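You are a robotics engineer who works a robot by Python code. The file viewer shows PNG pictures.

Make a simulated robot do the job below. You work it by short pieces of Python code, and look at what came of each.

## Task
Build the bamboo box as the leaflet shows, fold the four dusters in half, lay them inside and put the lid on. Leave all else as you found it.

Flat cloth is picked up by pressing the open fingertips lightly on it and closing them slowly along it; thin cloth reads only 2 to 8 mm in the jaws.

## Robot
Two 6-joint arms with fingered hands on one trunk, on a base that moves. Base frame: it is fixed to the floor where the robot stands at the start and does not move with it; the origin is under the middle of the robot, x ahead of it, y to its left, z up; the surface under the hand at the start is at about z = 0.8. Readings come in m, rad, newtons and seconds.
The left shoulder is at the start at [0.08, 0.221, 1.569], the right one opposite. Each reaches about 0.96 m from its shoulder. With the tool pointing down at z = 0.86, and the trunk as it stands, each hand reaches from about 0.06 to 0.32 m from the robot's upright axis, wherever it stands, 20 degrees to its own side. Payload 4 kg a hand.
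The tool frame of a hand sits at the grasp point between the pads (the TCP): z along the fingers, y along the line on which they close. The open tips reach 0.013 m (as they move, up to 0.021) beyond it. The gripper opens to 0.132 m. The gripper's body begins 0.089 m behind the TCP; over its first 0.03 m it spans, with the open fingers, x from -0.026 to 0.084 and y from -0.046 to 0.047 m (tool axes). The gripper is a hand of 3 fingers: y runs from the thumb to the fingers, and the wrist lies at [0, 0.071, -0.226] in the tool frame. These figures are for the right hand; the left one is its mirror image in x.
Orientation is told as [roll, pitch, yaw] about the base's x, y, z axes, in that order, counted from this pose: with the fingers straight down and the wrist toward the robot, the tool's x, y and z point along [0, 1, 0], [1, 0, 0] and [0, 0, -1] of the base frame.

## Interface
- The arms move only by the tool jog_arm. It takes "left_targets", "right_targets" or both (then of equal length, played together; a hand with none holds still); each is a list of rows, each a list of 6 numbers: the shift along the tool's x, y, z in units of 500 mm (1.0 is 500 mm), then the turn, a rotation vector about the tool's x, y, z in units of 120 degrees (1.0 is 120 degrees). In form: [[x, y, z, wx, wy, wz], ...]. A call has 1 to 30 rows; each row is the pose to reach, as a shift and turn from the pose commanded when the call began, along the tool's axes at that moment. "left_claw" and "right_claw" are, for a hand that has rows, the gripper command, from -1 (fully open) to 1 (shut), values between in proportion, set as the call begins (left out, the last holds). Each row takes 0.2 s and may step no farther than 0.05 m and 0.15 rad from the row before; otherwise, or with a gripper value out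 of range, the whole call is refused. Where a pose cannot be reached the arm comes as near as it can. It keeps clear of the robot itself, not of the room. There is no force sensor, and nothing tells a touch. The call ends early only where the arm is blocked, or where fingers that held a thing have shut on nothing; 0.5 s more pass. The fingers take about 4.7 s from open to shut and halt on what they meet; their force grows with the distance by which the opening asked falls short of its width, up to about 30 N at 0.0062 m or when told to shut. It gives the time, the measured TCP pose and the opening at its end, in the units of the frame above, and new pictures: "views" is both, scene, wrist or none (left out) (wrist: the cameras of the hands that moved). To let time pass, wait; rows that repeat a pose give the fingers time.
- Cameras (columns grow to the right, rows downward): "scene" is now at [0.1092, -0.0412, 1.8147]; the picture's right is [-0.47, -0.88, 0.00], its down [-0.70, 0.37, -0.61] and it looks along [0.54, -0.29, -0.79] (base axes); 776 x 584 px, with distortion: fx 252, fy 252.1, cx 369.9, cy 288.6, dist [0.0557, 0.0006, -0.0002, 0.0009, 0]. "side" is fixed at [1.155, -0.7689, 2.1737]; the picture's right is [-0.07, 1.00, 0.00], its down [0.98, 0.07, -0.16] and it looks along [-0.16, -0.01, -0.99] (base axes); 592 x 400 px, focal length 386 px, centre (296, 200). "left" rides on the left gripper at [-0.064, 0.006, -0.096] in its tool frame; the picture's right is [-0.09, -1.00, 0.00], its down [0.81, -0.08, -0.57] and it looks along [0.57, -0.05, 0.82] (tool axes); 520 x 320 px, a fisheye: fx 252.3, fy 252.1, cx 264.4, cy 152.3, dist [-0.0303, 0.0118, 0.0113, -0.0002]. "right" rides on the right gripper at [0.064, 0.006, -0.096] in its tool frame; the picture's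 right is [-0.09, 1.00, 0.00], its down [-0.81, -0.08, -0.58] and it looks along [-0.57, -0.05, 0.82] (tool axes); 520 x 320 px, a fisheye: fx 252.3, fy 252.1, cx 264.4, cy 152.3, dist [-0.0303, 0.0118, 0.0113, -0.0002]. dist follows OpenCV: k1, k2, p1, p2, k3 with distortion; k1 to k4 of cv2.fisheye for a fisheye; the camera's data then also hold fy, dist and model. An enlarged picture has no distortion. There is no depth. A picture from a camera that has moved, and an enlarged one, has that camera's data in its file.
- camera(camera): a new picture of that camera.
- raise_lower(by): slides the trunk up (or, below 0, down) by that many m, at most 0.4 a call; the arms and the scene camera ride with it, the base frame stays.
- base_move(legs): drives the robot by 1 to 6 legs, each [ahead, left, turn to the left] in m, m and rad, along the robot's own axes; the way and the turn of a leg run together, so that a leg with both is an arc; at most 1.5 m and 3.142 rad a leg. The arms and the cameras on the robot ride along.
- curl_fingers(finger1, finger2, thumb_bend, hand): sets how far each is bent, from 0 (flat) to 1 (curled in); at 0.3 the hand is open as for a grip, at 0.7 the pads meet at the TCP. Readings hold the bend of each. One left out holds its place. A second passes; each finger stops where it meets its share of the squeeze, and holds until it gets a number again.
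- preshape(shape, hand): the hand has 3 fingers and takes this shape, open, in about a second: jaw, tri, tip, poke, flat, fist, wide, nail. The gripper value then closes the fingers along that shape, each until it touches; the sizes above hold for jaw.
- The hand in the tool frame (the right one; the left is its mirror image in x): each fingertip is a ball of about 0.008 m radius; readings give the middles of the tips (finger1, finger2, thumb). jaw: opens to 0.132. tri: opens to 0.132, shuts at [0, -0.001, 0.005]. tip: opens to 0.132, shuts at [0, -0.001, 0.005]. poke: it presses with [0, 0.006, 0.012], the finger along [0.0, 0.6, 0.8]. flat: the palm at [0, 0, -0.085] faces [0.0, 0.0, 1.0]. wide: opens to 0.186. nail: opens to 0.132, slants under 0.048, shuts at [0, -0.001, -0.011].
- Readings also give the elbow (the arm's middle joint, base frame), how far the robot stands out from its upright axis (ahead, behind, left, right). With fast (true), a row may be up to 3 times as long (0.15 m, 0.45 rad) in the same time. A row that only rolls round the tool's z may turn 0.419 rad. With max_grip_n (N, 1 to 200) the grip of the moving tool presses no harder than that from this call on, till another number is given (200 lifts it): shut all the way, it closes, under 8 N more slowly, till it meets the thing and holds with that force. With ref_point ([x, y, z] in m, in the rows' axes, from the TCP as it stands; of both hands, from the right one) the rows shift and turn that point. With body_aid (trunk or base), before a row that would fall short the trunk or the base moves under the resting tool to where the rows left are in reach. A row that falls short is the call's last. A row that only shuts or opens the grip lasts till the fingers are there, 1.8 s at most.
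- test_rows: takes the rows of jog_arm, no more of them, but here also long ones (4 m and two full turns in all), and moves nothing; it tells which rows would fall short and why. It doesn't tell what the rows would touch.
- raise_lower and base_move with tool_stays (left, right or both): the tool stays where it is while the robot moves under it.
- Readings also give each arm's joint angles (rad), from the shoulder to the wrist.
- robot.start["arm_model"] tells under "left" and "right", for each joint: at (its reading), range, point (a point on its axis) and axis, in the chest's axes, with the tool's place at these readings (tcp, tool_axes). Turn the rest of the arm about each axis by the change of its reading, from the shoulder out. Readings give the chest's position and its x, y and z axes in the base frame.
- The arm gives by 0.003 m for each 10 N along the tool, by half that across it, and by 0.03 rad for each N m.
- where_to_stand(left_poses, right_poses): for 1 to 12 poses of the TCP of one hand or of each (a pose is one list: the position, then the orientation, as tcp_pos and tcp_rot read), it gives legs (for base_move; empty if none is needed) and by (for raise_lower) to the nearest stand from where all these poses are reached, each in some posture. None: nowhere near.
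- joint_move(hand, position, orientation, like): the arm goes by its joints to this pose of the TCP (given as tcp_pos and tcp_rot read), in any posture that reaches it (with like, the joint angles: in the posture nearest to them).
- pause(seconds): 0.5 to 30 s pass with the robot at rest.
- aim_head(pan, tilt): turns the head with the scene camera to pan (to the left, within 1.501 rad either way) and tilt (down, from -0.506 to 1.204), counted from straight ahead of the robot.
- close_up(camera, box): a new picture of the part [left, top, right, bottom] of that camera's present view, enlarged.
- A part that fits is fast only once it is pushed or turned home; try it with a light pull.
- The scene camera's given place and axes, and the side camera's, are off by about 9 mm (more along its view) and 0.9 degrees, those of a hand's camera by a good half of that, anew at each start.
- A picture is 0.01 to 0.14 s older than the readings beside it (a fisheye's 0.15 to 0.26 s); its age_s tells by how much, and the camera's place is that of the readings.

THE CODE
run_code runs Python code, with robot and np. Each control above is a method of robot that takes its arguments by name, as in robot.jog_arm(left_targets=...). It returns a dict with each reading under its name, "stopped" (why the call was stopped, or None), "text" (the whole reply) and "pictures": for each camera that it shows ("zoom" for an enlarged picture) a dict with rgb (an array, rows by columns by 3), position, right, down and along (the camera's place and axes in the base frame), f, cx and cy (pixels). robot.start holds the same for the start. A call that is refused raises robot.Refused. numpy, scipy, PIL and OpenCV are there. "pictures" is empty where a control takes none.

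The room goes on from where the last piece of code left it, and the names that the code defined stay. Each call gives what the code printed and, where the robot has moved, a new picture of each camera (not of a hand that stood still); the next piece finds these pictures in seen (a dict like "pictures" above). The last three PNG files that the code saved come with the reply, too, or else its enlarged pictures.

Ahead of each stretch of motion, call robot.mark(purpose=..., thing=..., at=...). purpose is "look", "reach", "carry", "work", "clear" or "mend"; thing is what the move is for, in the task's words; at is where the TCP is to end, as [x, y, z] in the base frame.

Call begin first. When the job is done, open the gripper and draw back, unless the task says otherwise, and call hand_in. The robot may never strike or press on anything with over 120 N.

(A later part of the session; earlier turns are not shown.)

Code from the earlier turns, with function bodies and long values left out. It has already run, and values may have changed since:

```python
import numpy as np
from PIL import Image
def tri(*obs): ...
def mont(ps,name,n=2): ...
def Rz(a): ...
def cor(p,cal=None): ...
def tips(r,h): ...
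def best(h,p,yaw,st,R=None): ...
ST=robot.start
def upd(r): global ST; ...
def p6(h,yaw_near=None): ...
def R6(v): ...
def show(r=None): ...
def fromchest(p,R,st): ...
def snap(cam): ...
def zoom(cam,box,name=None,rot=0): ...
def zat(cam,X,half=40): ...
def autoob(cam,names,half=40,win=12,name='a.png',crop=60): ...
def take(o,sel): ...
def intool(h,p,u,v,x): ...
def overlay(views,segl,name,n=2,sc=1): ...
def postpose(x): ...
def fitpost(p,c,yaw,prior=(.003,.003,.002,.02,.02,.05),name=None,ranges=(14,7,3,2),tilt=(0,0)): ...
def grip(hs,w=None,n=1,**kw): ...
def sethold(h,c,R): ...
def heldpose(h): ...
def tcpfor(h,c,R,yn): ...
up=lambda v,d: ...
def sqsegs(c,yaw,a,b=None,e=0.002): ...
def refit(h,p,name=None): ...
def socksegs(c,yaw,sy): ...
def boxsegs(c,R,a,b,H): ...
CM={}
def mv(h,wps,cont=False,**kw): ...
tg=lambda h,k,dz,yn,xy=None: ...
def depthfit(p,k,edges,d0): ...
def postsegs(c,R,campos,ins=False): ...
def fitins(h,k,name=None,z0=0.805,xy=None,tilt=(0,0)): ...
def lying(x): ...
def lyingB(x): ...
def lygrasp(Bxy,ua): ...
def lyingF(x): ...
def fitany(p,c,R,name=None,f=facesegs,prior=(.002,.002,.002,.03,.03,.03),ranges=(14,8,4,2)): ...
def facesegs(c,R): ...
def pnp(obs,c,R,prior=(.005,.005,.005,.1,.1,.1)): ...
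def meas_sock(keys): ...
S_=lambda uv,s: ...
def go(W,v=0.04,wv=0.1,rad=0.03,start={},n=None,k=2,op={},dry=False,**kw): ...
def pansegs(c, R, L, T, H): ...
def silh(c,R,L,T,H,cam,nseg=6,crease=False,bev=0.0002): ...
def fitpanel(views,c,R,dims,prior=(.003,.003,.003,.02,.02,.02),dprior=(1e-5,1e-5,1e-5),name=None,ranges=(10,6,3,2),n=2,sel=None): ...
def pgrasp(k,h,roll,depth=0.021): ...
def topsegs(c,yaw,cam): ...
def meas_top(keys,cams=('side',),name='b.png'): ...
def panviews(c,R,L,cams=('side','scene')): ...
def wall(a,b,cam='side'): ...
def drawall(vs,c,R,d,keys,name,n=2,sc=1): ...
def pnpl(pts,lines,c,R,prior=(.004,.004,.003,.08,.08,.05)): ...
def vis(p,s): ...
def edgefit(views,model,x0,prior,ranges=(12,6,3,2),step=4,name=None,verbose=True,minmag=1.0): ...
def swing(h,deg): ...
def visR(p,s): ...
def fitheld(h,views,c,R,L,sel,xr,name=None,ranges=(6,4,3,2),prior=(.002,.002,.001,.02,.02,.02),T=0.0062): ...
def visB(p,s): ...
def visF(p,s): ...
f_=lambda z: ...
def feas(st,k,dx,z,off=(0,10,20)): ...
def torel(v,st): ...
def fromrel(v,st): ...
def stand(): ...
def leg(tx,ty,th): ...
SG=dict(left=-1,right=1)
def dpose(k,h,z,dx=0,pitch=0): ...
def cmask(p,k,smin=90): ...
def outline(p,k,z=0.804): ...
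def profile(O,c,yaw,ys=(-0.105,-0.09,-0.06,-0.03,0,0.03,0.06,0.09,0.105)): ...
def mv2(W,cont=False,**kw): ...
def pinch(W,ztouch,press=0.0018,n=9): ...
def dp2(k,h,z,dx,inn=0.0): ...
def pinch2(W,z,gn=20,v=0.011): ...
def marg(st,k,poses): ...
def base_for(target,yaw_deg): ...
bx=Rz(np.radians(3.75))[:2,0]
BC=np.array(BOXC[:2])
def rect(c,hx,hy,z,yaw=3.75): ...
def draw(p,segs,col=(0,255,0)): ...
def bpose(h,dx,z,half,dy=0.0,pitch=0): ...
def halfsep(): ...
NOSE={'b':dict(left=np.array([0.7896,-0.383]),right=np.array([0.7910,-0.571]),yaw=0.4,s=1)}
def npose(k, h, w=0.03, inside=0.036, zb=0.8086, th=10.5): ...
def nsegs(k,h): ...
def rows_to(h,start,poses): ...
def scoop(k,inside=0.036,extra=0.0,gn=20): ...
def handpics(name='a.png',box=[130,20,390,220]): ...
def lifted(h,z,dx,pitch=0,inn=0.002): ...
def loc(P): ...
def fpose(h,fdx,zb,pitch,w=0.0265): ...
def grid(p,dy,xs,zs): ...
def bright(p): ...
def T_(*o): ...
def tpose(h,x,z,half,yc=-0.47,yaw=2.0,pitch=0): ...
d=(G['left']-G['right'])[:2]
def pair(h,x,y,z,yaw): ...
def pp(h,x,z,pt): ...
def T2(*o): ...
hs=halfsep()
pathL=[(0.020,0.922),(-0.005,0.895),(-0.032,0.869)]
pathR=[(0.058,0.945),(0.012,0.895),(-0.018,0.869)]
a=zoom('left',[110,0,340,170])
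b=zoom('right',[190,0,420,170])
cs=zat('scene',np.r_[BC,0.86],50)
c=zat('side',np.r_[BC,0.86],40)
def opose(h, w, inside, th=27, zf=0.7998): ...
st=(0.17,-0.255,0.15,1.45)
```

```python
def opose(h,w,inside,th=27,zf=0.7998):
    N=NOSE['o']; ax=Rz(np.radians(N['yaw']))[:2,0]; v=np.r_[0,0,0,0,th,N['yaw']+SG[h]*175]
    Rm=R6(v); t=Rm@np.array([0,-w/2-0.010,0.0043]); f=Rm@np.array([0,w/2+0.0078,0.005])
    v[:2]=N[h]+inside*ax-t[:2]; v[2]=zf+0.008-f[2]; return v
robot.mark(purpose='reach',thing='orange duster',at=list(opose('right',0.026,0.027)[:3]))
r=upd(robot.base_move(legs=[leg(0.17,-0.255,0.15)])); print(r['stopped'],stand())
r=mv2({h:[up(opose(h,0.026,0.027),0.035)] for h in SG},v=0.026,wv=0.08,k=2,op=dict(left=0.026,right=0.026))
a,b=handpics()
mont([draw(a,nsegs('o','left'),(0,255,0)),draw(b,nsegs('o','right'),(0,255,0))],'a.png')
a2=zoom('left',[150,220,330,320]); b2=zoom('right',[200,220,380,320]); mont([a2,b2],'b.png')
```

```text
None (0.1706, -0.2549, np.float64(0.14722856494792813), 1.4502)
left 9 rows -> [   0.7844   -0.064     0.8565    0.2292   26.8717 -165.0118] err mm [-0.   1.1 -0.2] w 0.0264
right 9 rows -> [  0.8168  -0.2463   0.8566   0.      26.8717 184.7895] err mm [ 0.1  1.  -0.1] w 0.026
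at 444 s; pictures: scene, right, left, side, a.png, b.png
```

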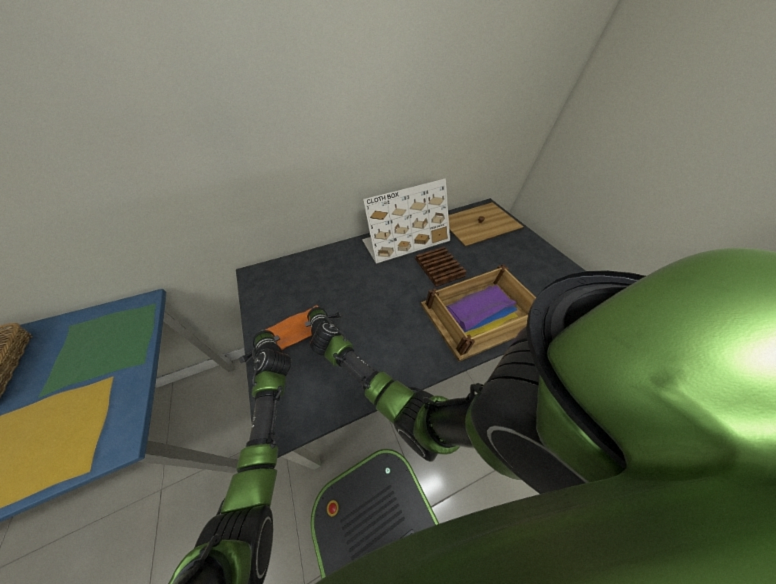

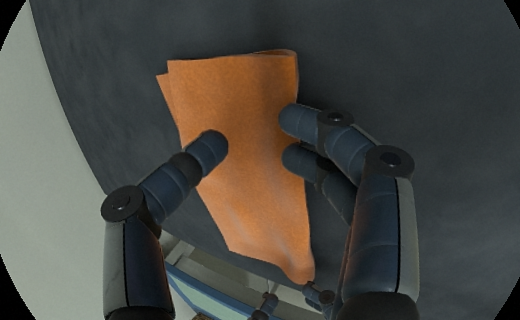

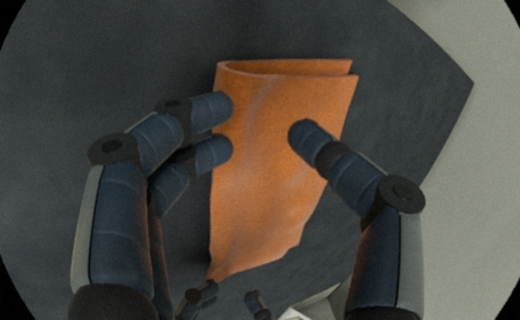

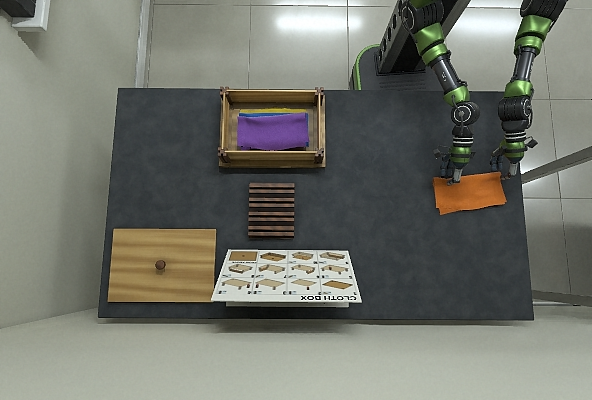

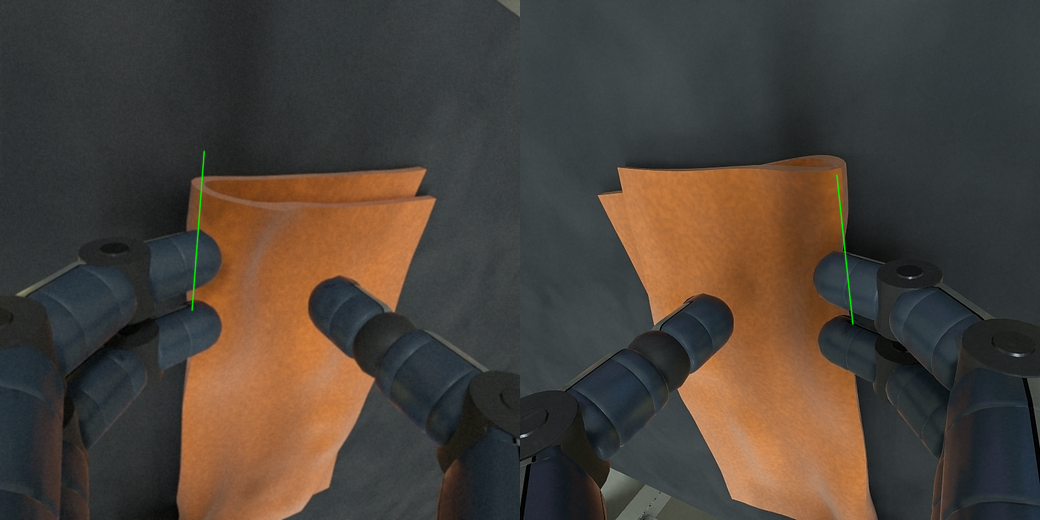

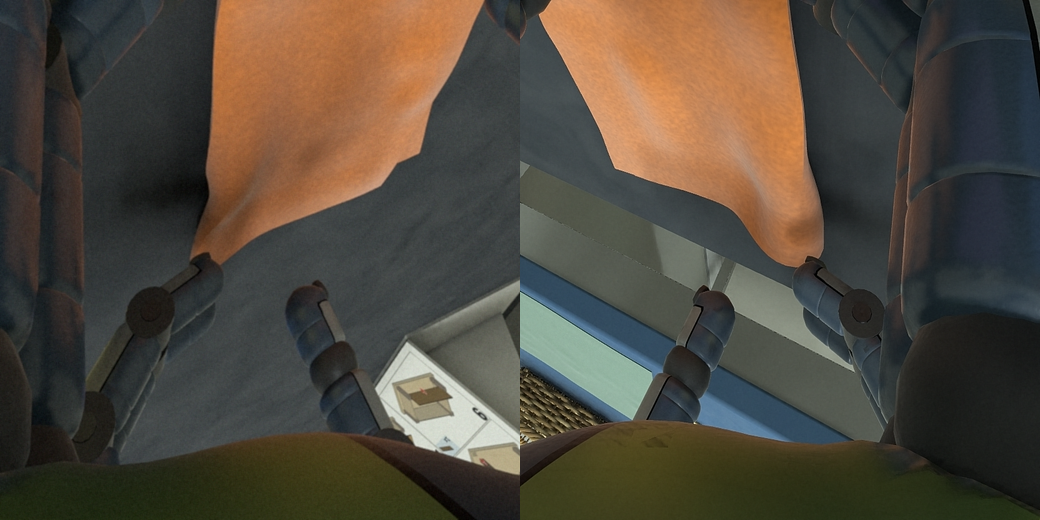

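```python
NOSE['o']['left'][0]-=0.004; NOSE['o']['right'][0]-=0.002
r=mv2({h:[opose(h,0.026,0.027,zf=0.8006)] for h in SG},v=0.009,k=3,cont=True)
for h in SG: print(tips(ST,h))
a,b=handpics()
a2=zoom('left',[150,240,300,320]); b2=zoom('right',[230,240,380,320]); mont([bright(a2),bright(b2)],'b.png')
```

```text
left 7 rows -> [   0.7805   -0.0641    0.8221    0.2292   26.9863 -165.0118] err mm [ 0.1  1.  -0.4] w 0.0264
right 7 rows -> [  0.8149  -0.2459   0.8222   0.      26.8717 184.7895] err mm [ 0.2  1.4 -0.3] w 0.026
[[ 0.7612 -0.057   0.808 ]
 [ 0.7683 -0.0803  0.8084]
 [ 0.8021 -0.0578  0.8285]]
[[ 0.7995 -0.2587  0.8079]
 [ 0.7977 -0.2352  0.8081]
 [ 0.8362 -0.2445  0.8285]]
at 446 s; pictures: scene, right, left, side, a.png, b.png
```

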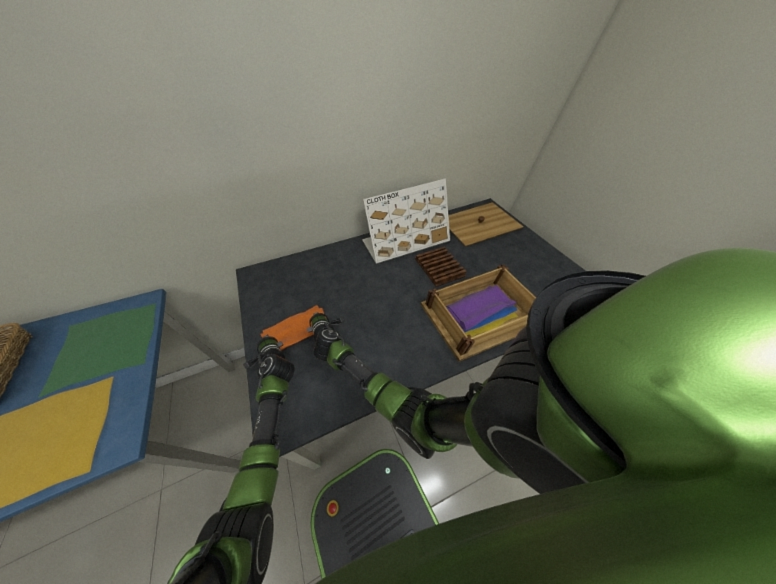

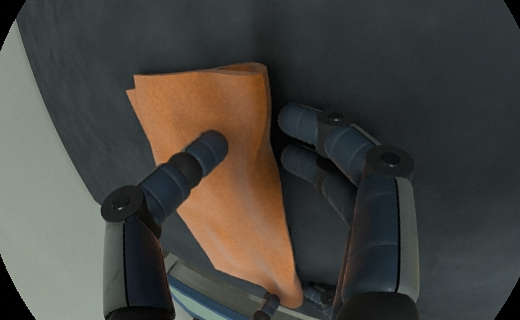

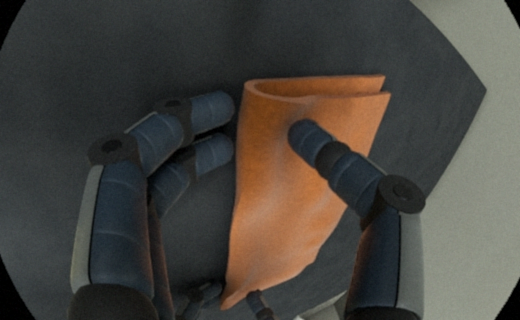

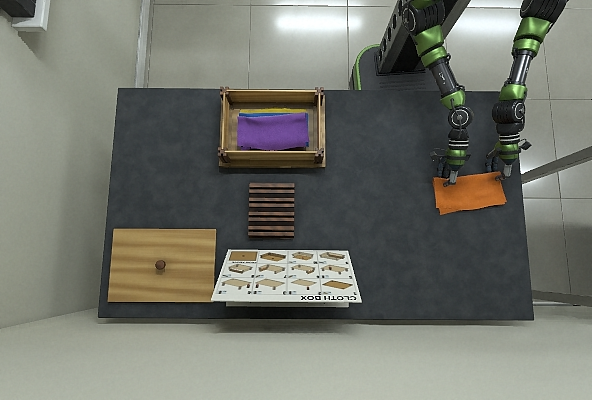

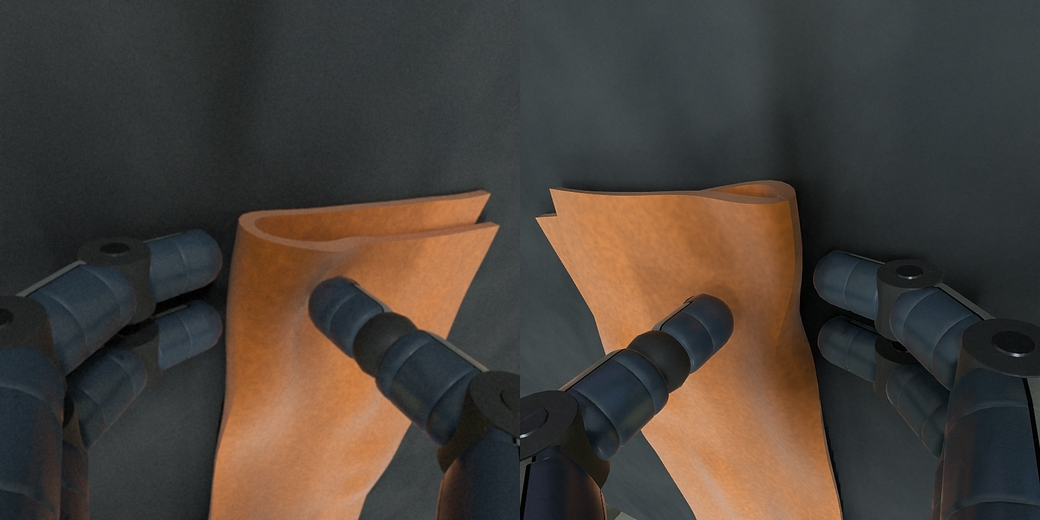

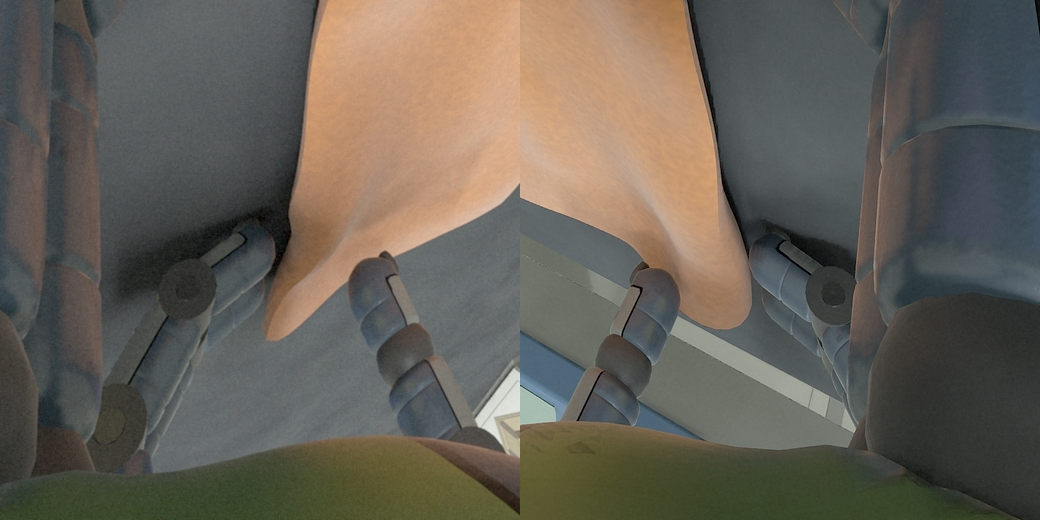

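```python
rows={}
for h in SG:
    P=[opose(h,w,0.027,zf=0.8005) for w in (0.023,0.0178,0.0126,0.0074,0.003)]; P+=[P[-1]]*2
    rows[h+'_targets']=rows_to(h,CM[h],P); rows[h+'_claw']=1.0; CM[h]=P[-1]
r=upd(robot.jog_arm(**rows,max_grip_n=20))
for h in SG: print(h,'w',r[h+'_gripper_width'],p6(h).round(4),((p6(h)-CM[h])[:3]*1e3).round(1),r[h+'_fingertips'],r['stopped']); print(tips(ST,h))
a,b=handpics()
a2=zoom('left',[150,240,300,320]); b2=zoom('right',[230,240,380,320]); mont([bright(a2),bright(b2)],'b.png')
```

```text
left w 0.0 [   0.7896   -0.062     0.8177    0.2292   26.9863 -165.0118] [-0.7  0.5  0.5] [[-0.012, 0.0096, 0.0059], [0.0116, 0.0076, 0.0055], [-0.0003, -0.0092, 0.0045]] None
[[ 0.7808 -0.0519  0.808 ]
 [ 0.7885 -0.0743  0.8094]
 [ 0.7994 -0.0591  0.8179]]
right w 0.0 [   0.8248   -0.2452    0.8176    0.       26.8717 -175.2105] [-0.1  1.2  0.4] [[0.0122, 0.0095, 0.0066], [-0.0121, 0.0095, 0.0059], [-0.0001, -0.007, 0.0039]] None
[[ 0.8203 -0.2578  0.8074]
 [ 0.818  -0.2336  0.808 ]
 [ 0.8328 -0.2444  0.8173]]
at 448 s; pictures: scene, right, left, side, a.png, b.png
```

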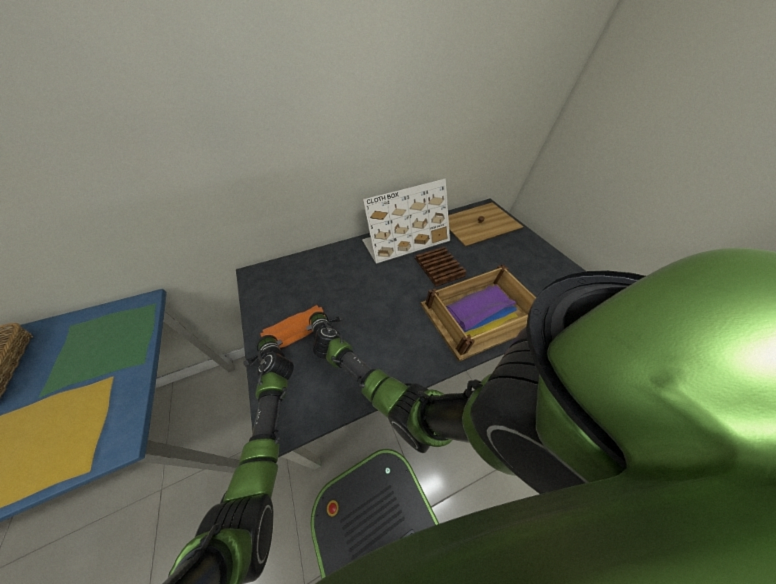

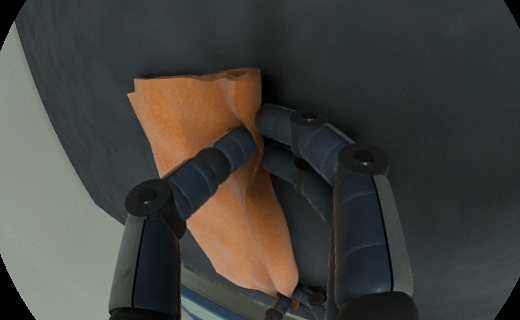

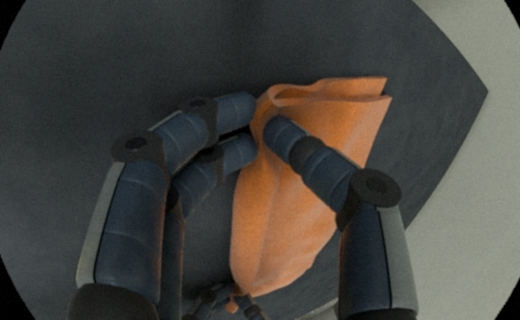

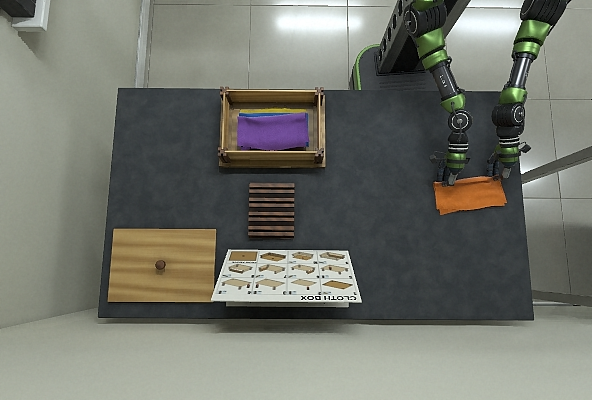

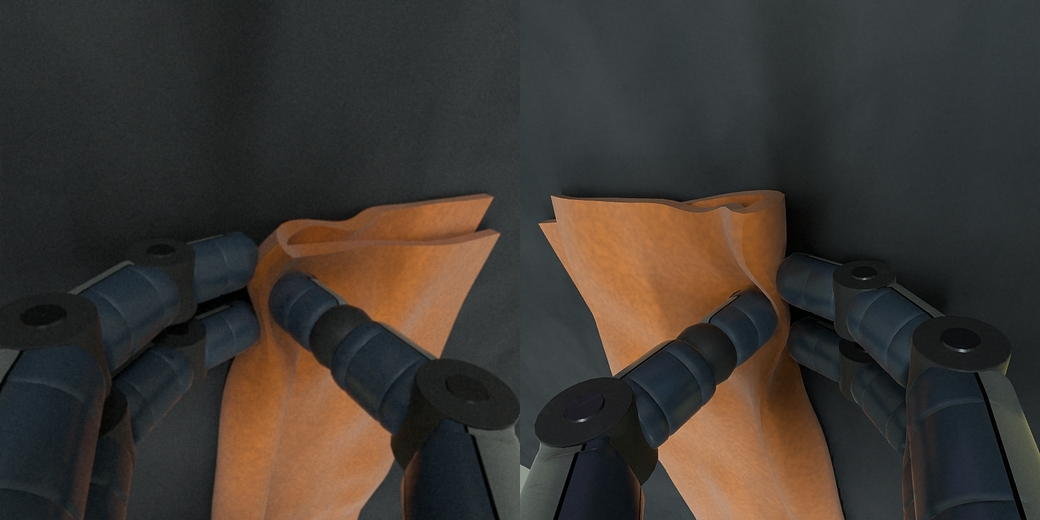

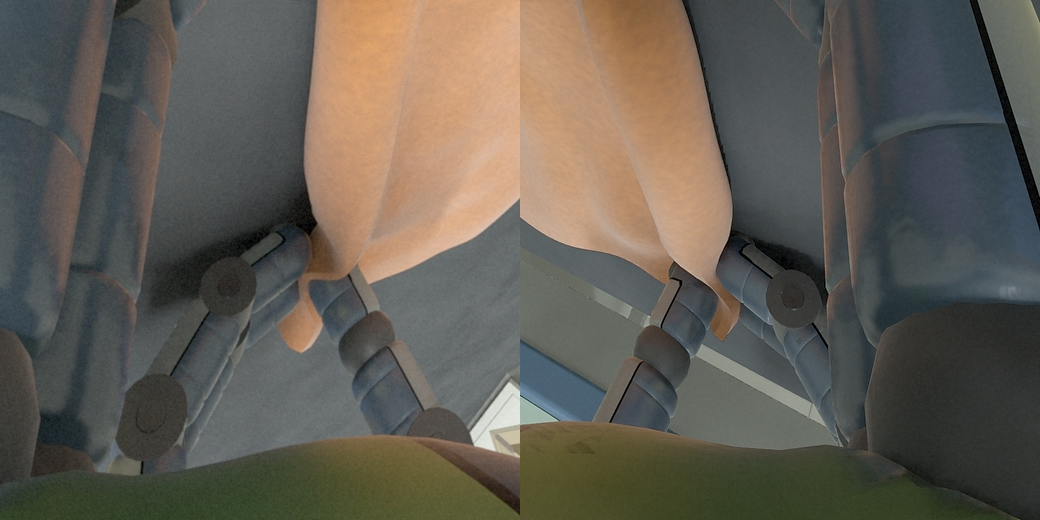

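```python
print(CM)
show()
```

```text
{'left': array([   0.7903,   -0.0625,    0.8172,    0.    ,   27.    , -165.    ]), 'right': array([  0.8249,  -0.2464,   0.8172,   0.    ,  27.    , 185.    ])}
t 447.7 stopped None
left [ 0.7896 -0.062   0.8177] [   0.23   26.99 -165.01] w 0.0 q [-0.34, 0.145, 0.0, 1.25, -1.035, -0.487, -1.972]
right [ 0.8248 -0.2452  0.8176] [   0.     26.87 -175.21] w 0.0 q [-0.339, 0.168, 0.0, 1.222, -1.0, -0.443, -2.023]
at 448 s; pictures: none, as the robot has not moved
```

```python
show()
G={h:CM[h].copy() for h in SG}
W={h:[lifted(h,0.885,+0.012,9)] for h in SG}
robot.mark(purpose='carry',thing='orange duster',at=[float(x) for x in W['left'][-1][:3]])
mv2(W,v=0.012,wv=0.05,k=3,cont=True)
a,b=handpics('a.png')
```

```text
t 447.7 stopped None
left [ 0.7896 -0.062   0.8177] [   0.23   26.99 -165.01] w 0.0 q [-0.34, 0.145, 0.0, 1.25, -1.035, -0.487, -1.972]
right [ 0.8248 -0.2452  0.8176] [   0.     26.87 -175.21] w 0.0 q [-0.339, 0.168, 0.0, 1.222, -1.0, -0.443, -2.023]
left 10 rows -> [   0.8027   -0.061     0.8851    0.4011    8.9954 -165.0118] err mm [0.2 1.2 0.1] w 0.0
right 10 rows -> [  0.8363  -0.2409   0.8849   0.1146   8.8808 185.076 ] err mm [-0.1  1.3 -0.1] w 0.0
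at 450 s; pictures: scene, right, left, side, a.png
```

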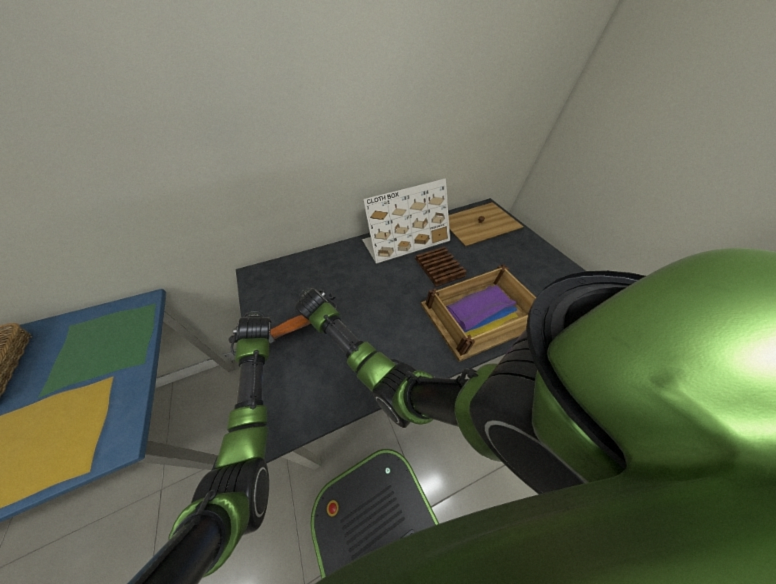

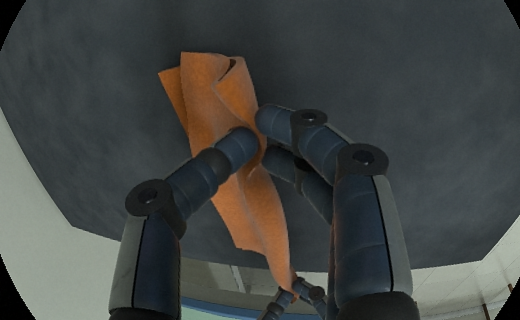

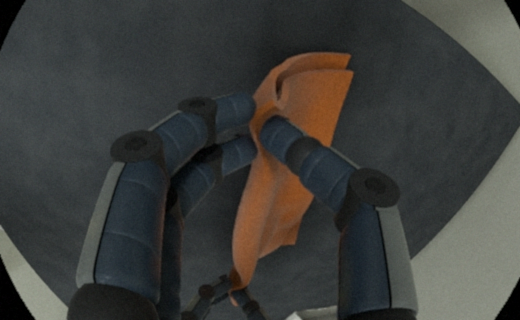

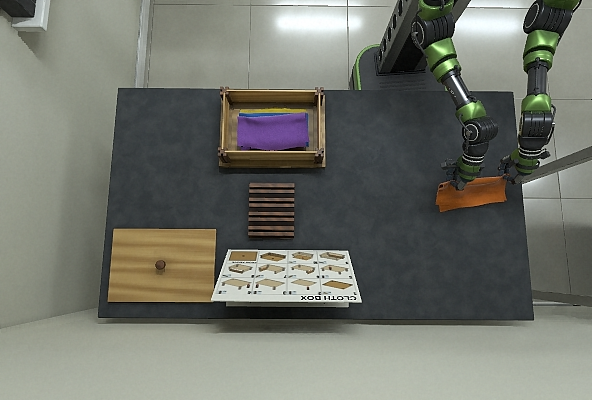

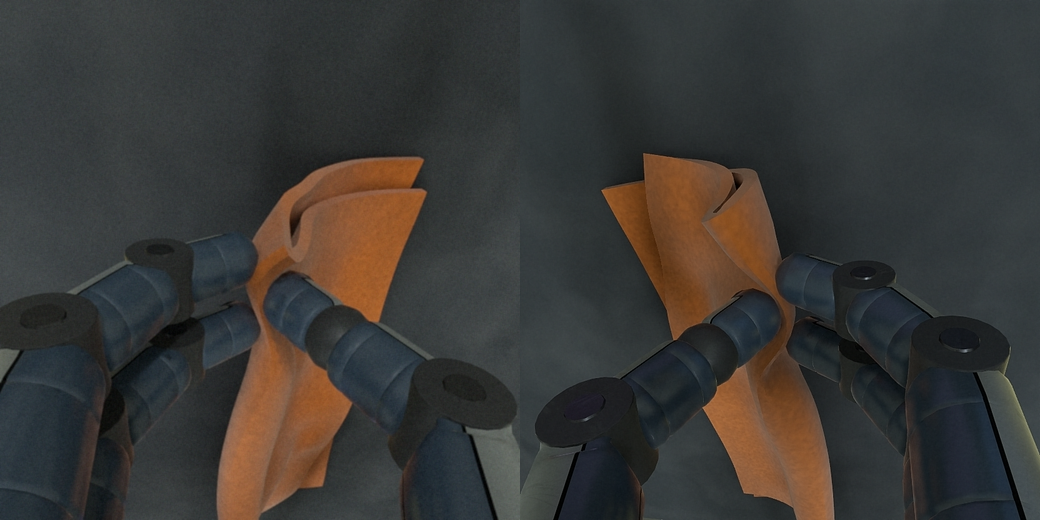

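```python
W={h:[lifted(h,0.95,+0.028,0),lifted(h,1.01,0.0,0),lifted(h,1.075,-0.115,0)] for h in SG}
Q=go(W,start={h:CM[h] for h in SG},v=0.025,wv=0.06,k=3,rad=0.05,dry=True)
print(W)
print(stand())
```

```text
left 14 margins 0.36 0.33 0.29 0.25 0.23 0.22 0.21 0.20 0.20 0.20 0.20 0.20 0.20 0.20 q [-0.35  0.22  0.    2.1  -0.3  -1.68 -2.81]
right 14 margins 0.31 0.28 0.24 0.21 0.19 0.18 0.17 0.17 0.16 0.16 0.16 0.16 0.15 0.15 q [-0.34  0.23  0.    2.08 -0.25 -1.66 -2.85]
every row is in reach
left fingertips at the last pose, as now bent (base frame): [[0.665, -0.076, 1.069], [0.673, -0.098, 1.069], [0.685, -0.083, 1.07]]
right fingertips at the last pose, as now bent (base frame): [[0.703, -0.277, 1.069], [0.7, -0.253, 1.069], [0.718, -0.264, 1.07]]
{'left': [array([   0.8182,   -0.0593,    0.95  ,    0.    ,    0.    , -165.    ]), array([   0.7907,   -0.0644,    1.01  ,    0.    ,    0.    , -165.    ]), array([   0.6777,   -0.0857,    1.075 ,    0.    ,    0.    , -165.    ])], 'right': [array([  0.8521,  -0.2392,   0.95  ,   0.    ,   0.    , 185.    ]), array([  0.8246,  -0.2444,   1.01  ,   0.    ,   0.    , 185.    ]), array([  0.7116,  -0.2657,   1.075 ,   0.    ,   0.    , 185.    ])]}
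(0.1715, -0.2529, np.float64(0.14722856494792813), 1.4502)
at 450 s; pictures: scene, side
```

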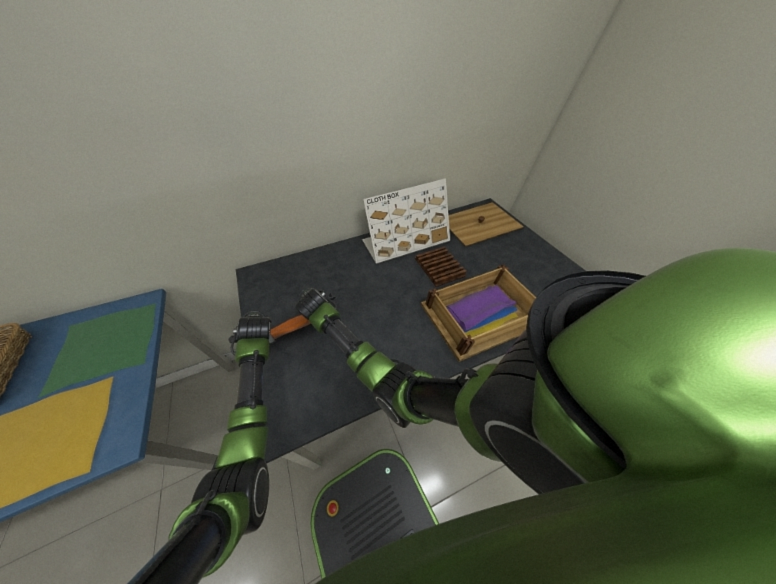

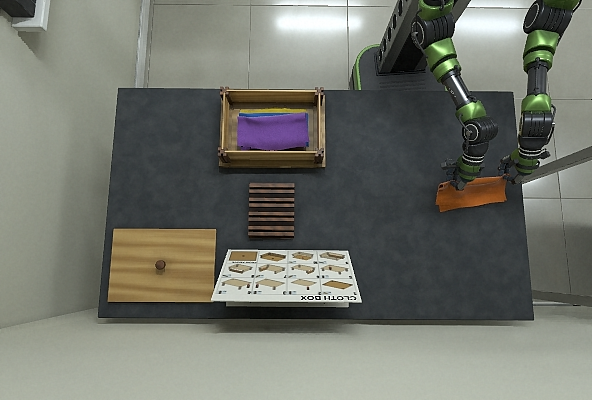

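```python
W={h:[lifted(h,0.95,+0.028,0),lifted(h,1.01,0.0,0),lifted(h,1.08,-0.11,0)] for h in SG}
robot.mark(purpose='carry',thing='orange duster',at=[float(x) for x in W['left'][-1][:3]])
mv2(W,v=0.022,wv=0.06,k=3,rad=0.05,cont=True)
a,b=handpics('a.png',[110,10,410,240])
snap('scene'); snap('side')
m=(p6('left')+p6('right'))[:3]/2
c=zat('scene',m-[0,0,0.07],60); d=zat('side',m-[0,0,0.07],60); mont([c,d],'b.png')
```

```text
left 15 rows -> [   0.683    -0.0837    1.0798    0.1146   -0.2292 -165.1264] err mm [ 0.4  1.1 -0.2] w 0.0
right 15 rows -> [  0.7164  -0.2632   1.0796   0.2292   0.1719 185.0187] err mm [-0.1  1.6 -0.4] w 0.0
Traceback (most recent call last):
  File "code198", line 7, in <module>
    c=zat('scene',m-[0,0,0.07],60); d=zat('side',m-[0,0,0.07],60); mont([c,d],'b.png')
                                                                   ~~~~^^^^^^^^^^^^^^^
  File "code5", line 35, in mont
    Image.fromarray(np.vstack([np.hstack(ims[i:i+n]) for i in range(0,len(ims),n)])).save(name)
                               ~~~~~~~~~^^^^^^^^^^^^
ValueError: all the input array dimensions except for the concatenation axis must match exactly, but along dimension 0, the array at index 0 has size 584 and the array at index 1 has size 400
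at 455 s; pictures: scene, right, left, side, a.png
```

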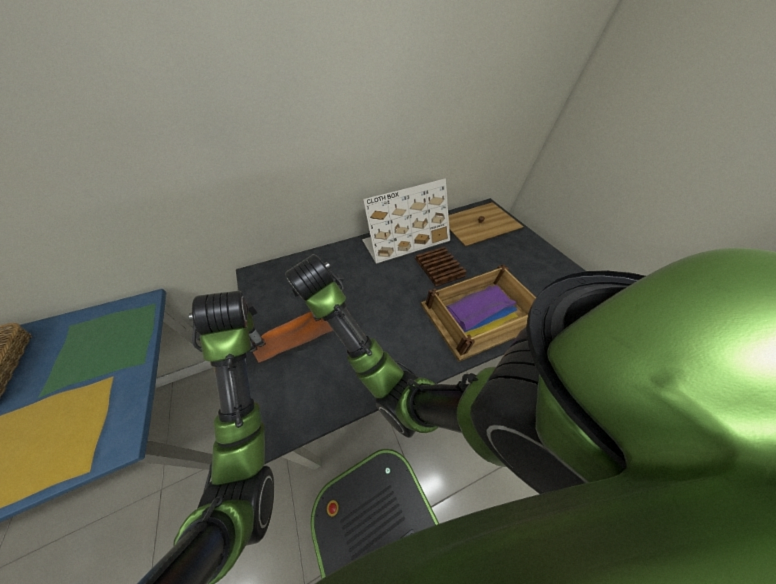

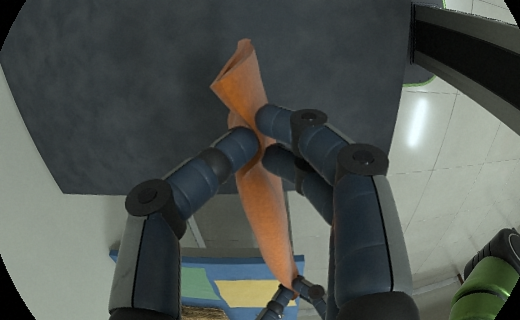

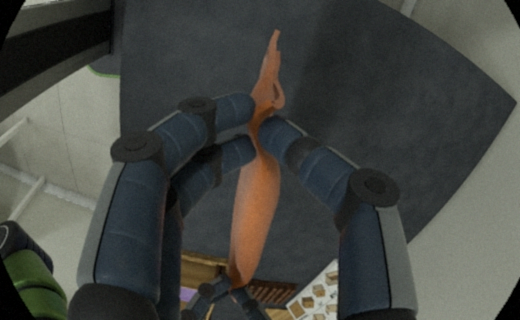

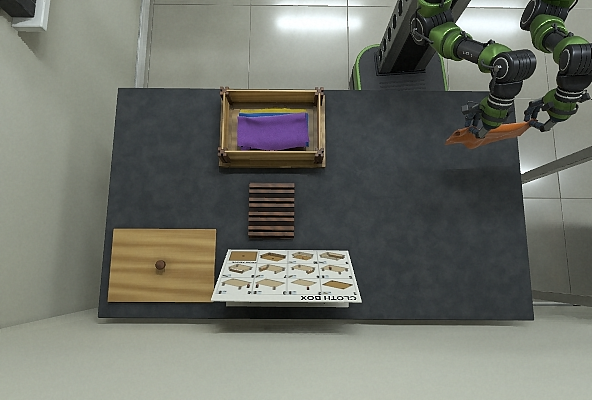

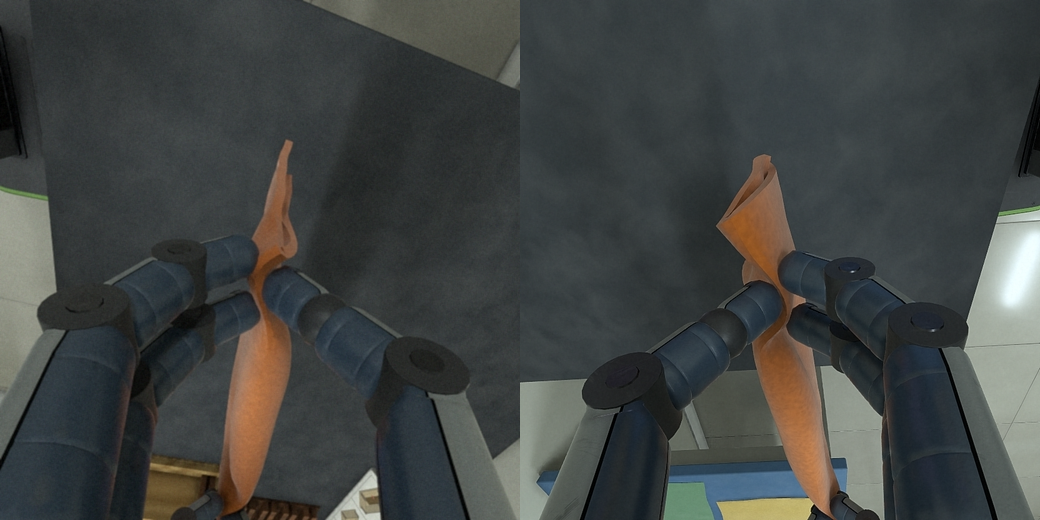

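```python
from PIL import Image
m=(p6('left')+p6('right'))[:3]/2
c=zat('scene',m-[0,0,0.07],55); d=zat('side',m-[0,0,0.07],55)
Image.fromarray(c['rgb']).save('a.png'); Image.fromarray(d['rgb']).save('b.png')
```

```text
at 455 s; pictures: a.png, b.png
```

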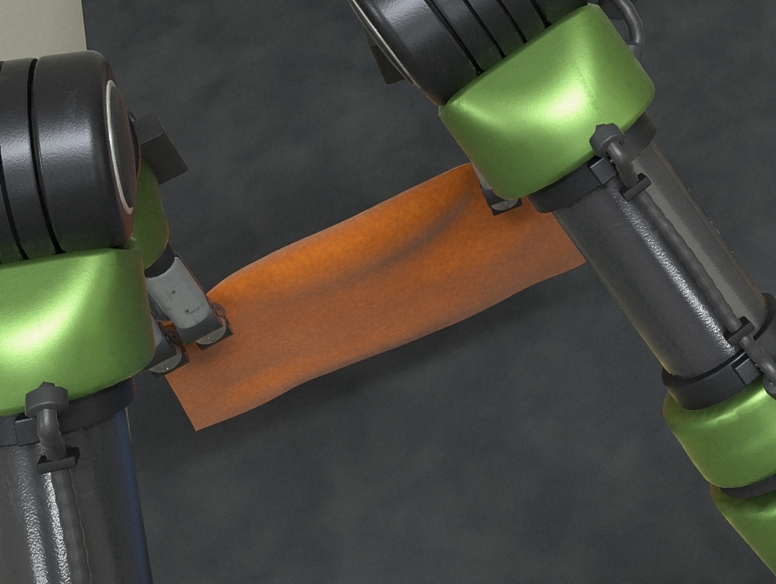

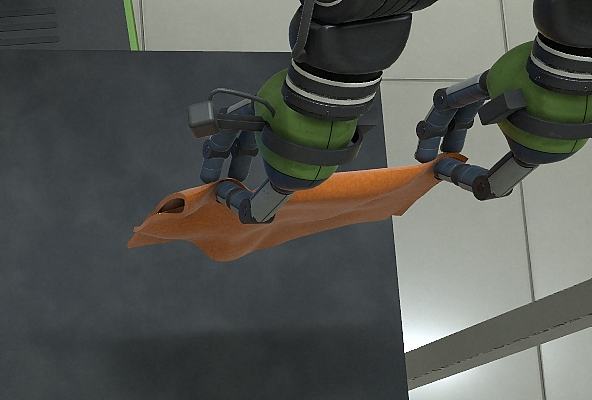

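```python
print(tri((cor(c),195,430),(cor(d),402,215)))
print(tri((cor(a),289,141),(cor(c),195,430)))
print(tri((cor(a),288,176),(cor(d),392,216)))
print(tri((cor(b),768-520,156),(cor(d),128,247)))
print(tri((cor(b),755-520,160),(cor(d),134,231)))
print(p6('left'),p6('right'),halfsep())
T=base_for(BC+0.05*bx,3.75); print(T, leg(*T), stand())
```

```text
(array([ 0.6838, -0.0473,  0.9499]), [0.00040646875488743327, 0.0004064687548873559])
(array([ 0.6836, -0.0488,  0.9514]), [0.0010392468265474628, 0.00103924682654746])
(array([ 0.6905, -0.0654,  0.9651]), [0.0010672902291835051, 0.0010672902291836552])
(array([ 0.7267, -0.2923,  0.9367]), [0.001775078056645835, 0.0017750780566456981])
(array([ 0.7295, -0.3014,  0.9837]), [0.0022101493355853974, 0.002210149335585297])
[   0.683    -0.0837    1.0798    0.1146   -0.2292 -165.1264] [   0.7164   -0.2632    1.0796    0.2292    0.1719 -174.9813] 0.09129048417003821
(np.float64(0.1897359116908255), np.float64(-0.8887964522273735), np.float64(0.028709910593023594)) [-0.037086557384992995, -0.6348931864534566, -0.11851865435490454] (0.1709, -0.2531, np.float64(0.14722856494792813), 1.4502)
at 455 s; pictures: none, as the robot has not moved
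```

```python
d2=zat('side',np.array([0.727,-0.295,0.98]),22); b2=zoom('right',[200,25,290,115]); a2=zoom('left',[235,15,325,105])
Image.fromarray(bright(d2)['rgb']).save('a.png'); mont([bright(a2),bright(b2)],'b.png')
print(a2['rgb'].shape,b2['rgb'].shape)
```

```text
(520, 520, 3) (520, 520, 3)
at 455 s; pictures: a.png, b.png
```

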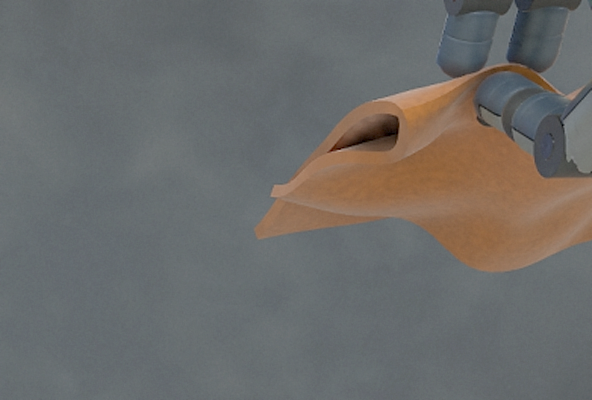

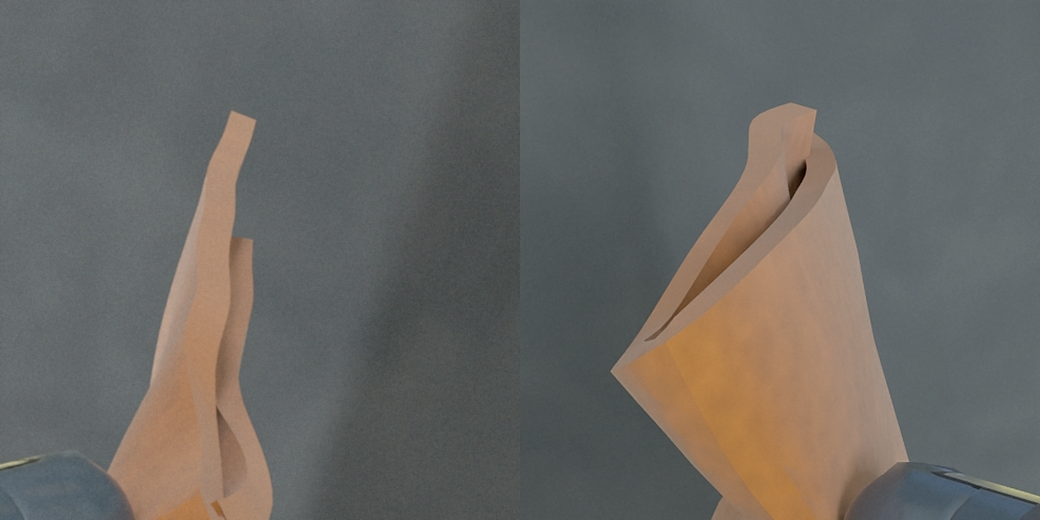

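```python
print('far',tri((cor(b2),775-520,110),(cor(d2),273,192)))
print('near',tri((cor(b2),808-520,110),(cor(d2),257,235)))
print('top',tri((cor(b2),612-520,372),(cor(d2),405,135)))
print('far2',tri((cor(b2),808-520,110),(cor(d2),273,192)))
print('near2',tri((cor(b2),775-520,110),(cor(d2),257,235)))
```

```text
far (array([ 0.7274, -0.3021,  0.9827]), [0.0010201439247855641, 0.00102014392478576])
near (array([ 0.7264, -0.2923,  0.9361]), [0.001671683583134329, 0.0016716835831345064])
top (array([ 0.7367, -0.2944,  1.0723]), [0.00028716122837439044, 0.0002871612283742853])
far2 (array([ 0.7236, -0.2996,  0.9735]), [0.00012138267098240012, 0.00012138267098238444])
near2 (array([ 0.7308, -0.2953,  0.9472]), [0.0003093871491562059, 0.00030938714915631127])
at 455 s; pictures: none, as the robot has not moved
```

```python
T=base_for(BC+0.05*bx,3.75)
robot.mark(purpose='carry',thing='orange duster',at=[float(x) for x in bpose('left',0.05,1.08,halfsep())[:3]])
r=upd(robot.base_move(legs=[leg(*T)])); print(r['stopped'],stand())
show(); print(loc(p6('left')[:3]),loc(p6('right')[:3]))
snap('left'); snap('right'); snap('side'); snap('scene')
a,b=handpics('a.png',[110,10,410,240])
```

```text
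None (0.1875, -0.8853, np.float64(0.022100821825926896), 1.4502)
t 458.7 stopped None
left [ 0.7162 -0.7814  1.0793] [   0.23   -0.29 -172.29] w 0.0 q [-0.34, 0.257, 0.0, 2.079, -0.284, -1.686, -2.817]
right [ 0.7274 -0.9639  1.08  ] [  0.29   0.11 177.9 ] w 0.0 q [-0.337, 0.269, 0.0, 2.061, -0.257, -1.663, -2.859]
[0.0479 0.0912 1.0793] [ 0.0472 -0.0917  1.08  ]
at 459 s; pictures: scene, right, left, side, a.png
```

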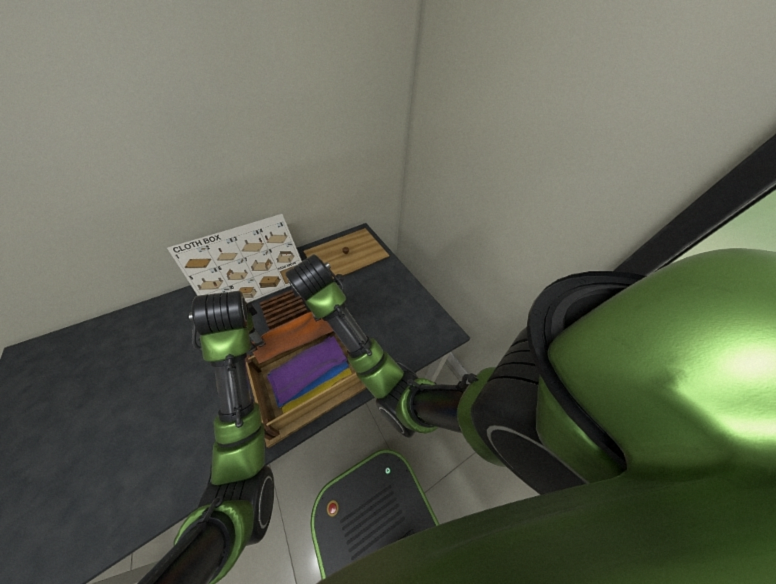

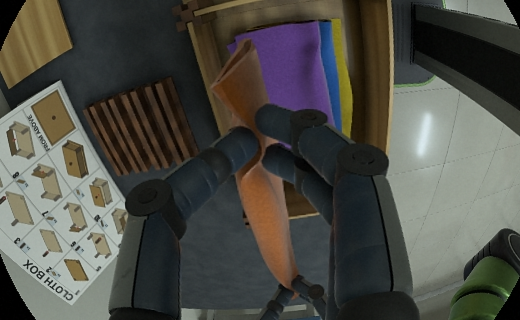

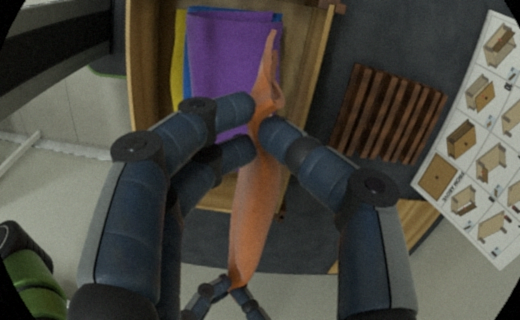

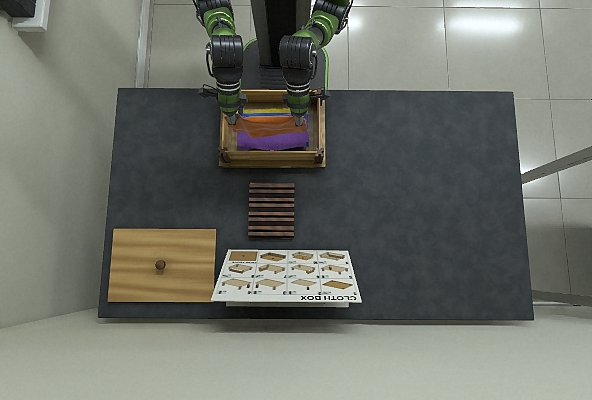

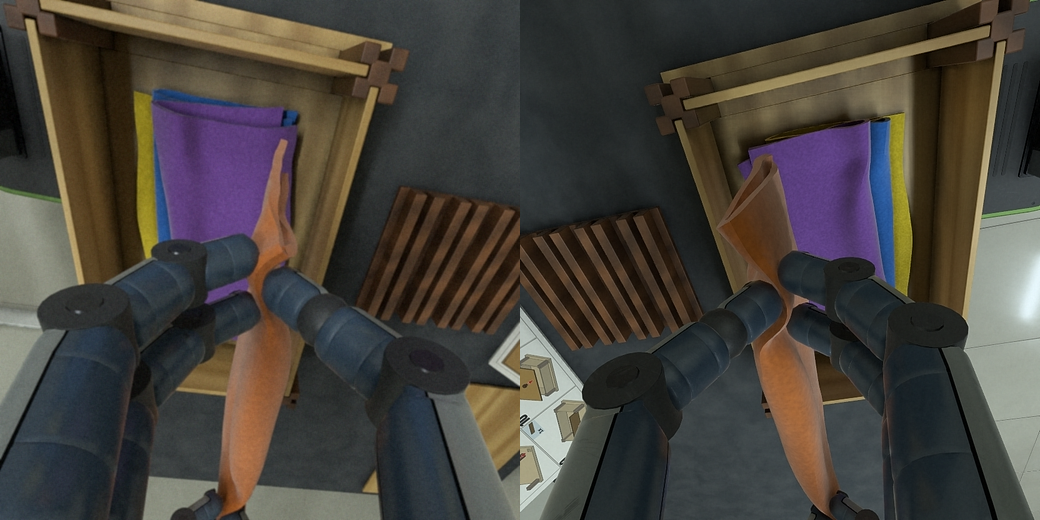

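```python
show()
c=zat('scene',np.r_[BC,0.86],60); Image.fromarray(c['rgb']).save('a.png')
a2=zoom('left',[165,0,300,100]); b2=zoom('right',[215,5,360,105])
Image.fromarray(bright(a2)['rgb']).save('b.png'); Image.fromarray(bright(b2)['rgb']).save('c.png')
```

```text
t 458.7 stopped None
left [ 0.7162 -0.7814  1.0793] [   0.23   -0.29 -172.29] w 0.0 q [-0.34, 0.257, 0.0, 2.079, -0.284, -1.686, -2.817]
right [ 0.7274 -0.9639  1.08  ] [  0.29   0.11 177.9 ] w 0.0 q [-0.337, 0.269, 0.0, 2.061, -0.257, -1.663, -2.859]
at 459 s; pictures: a.png, b.png, c.png
```

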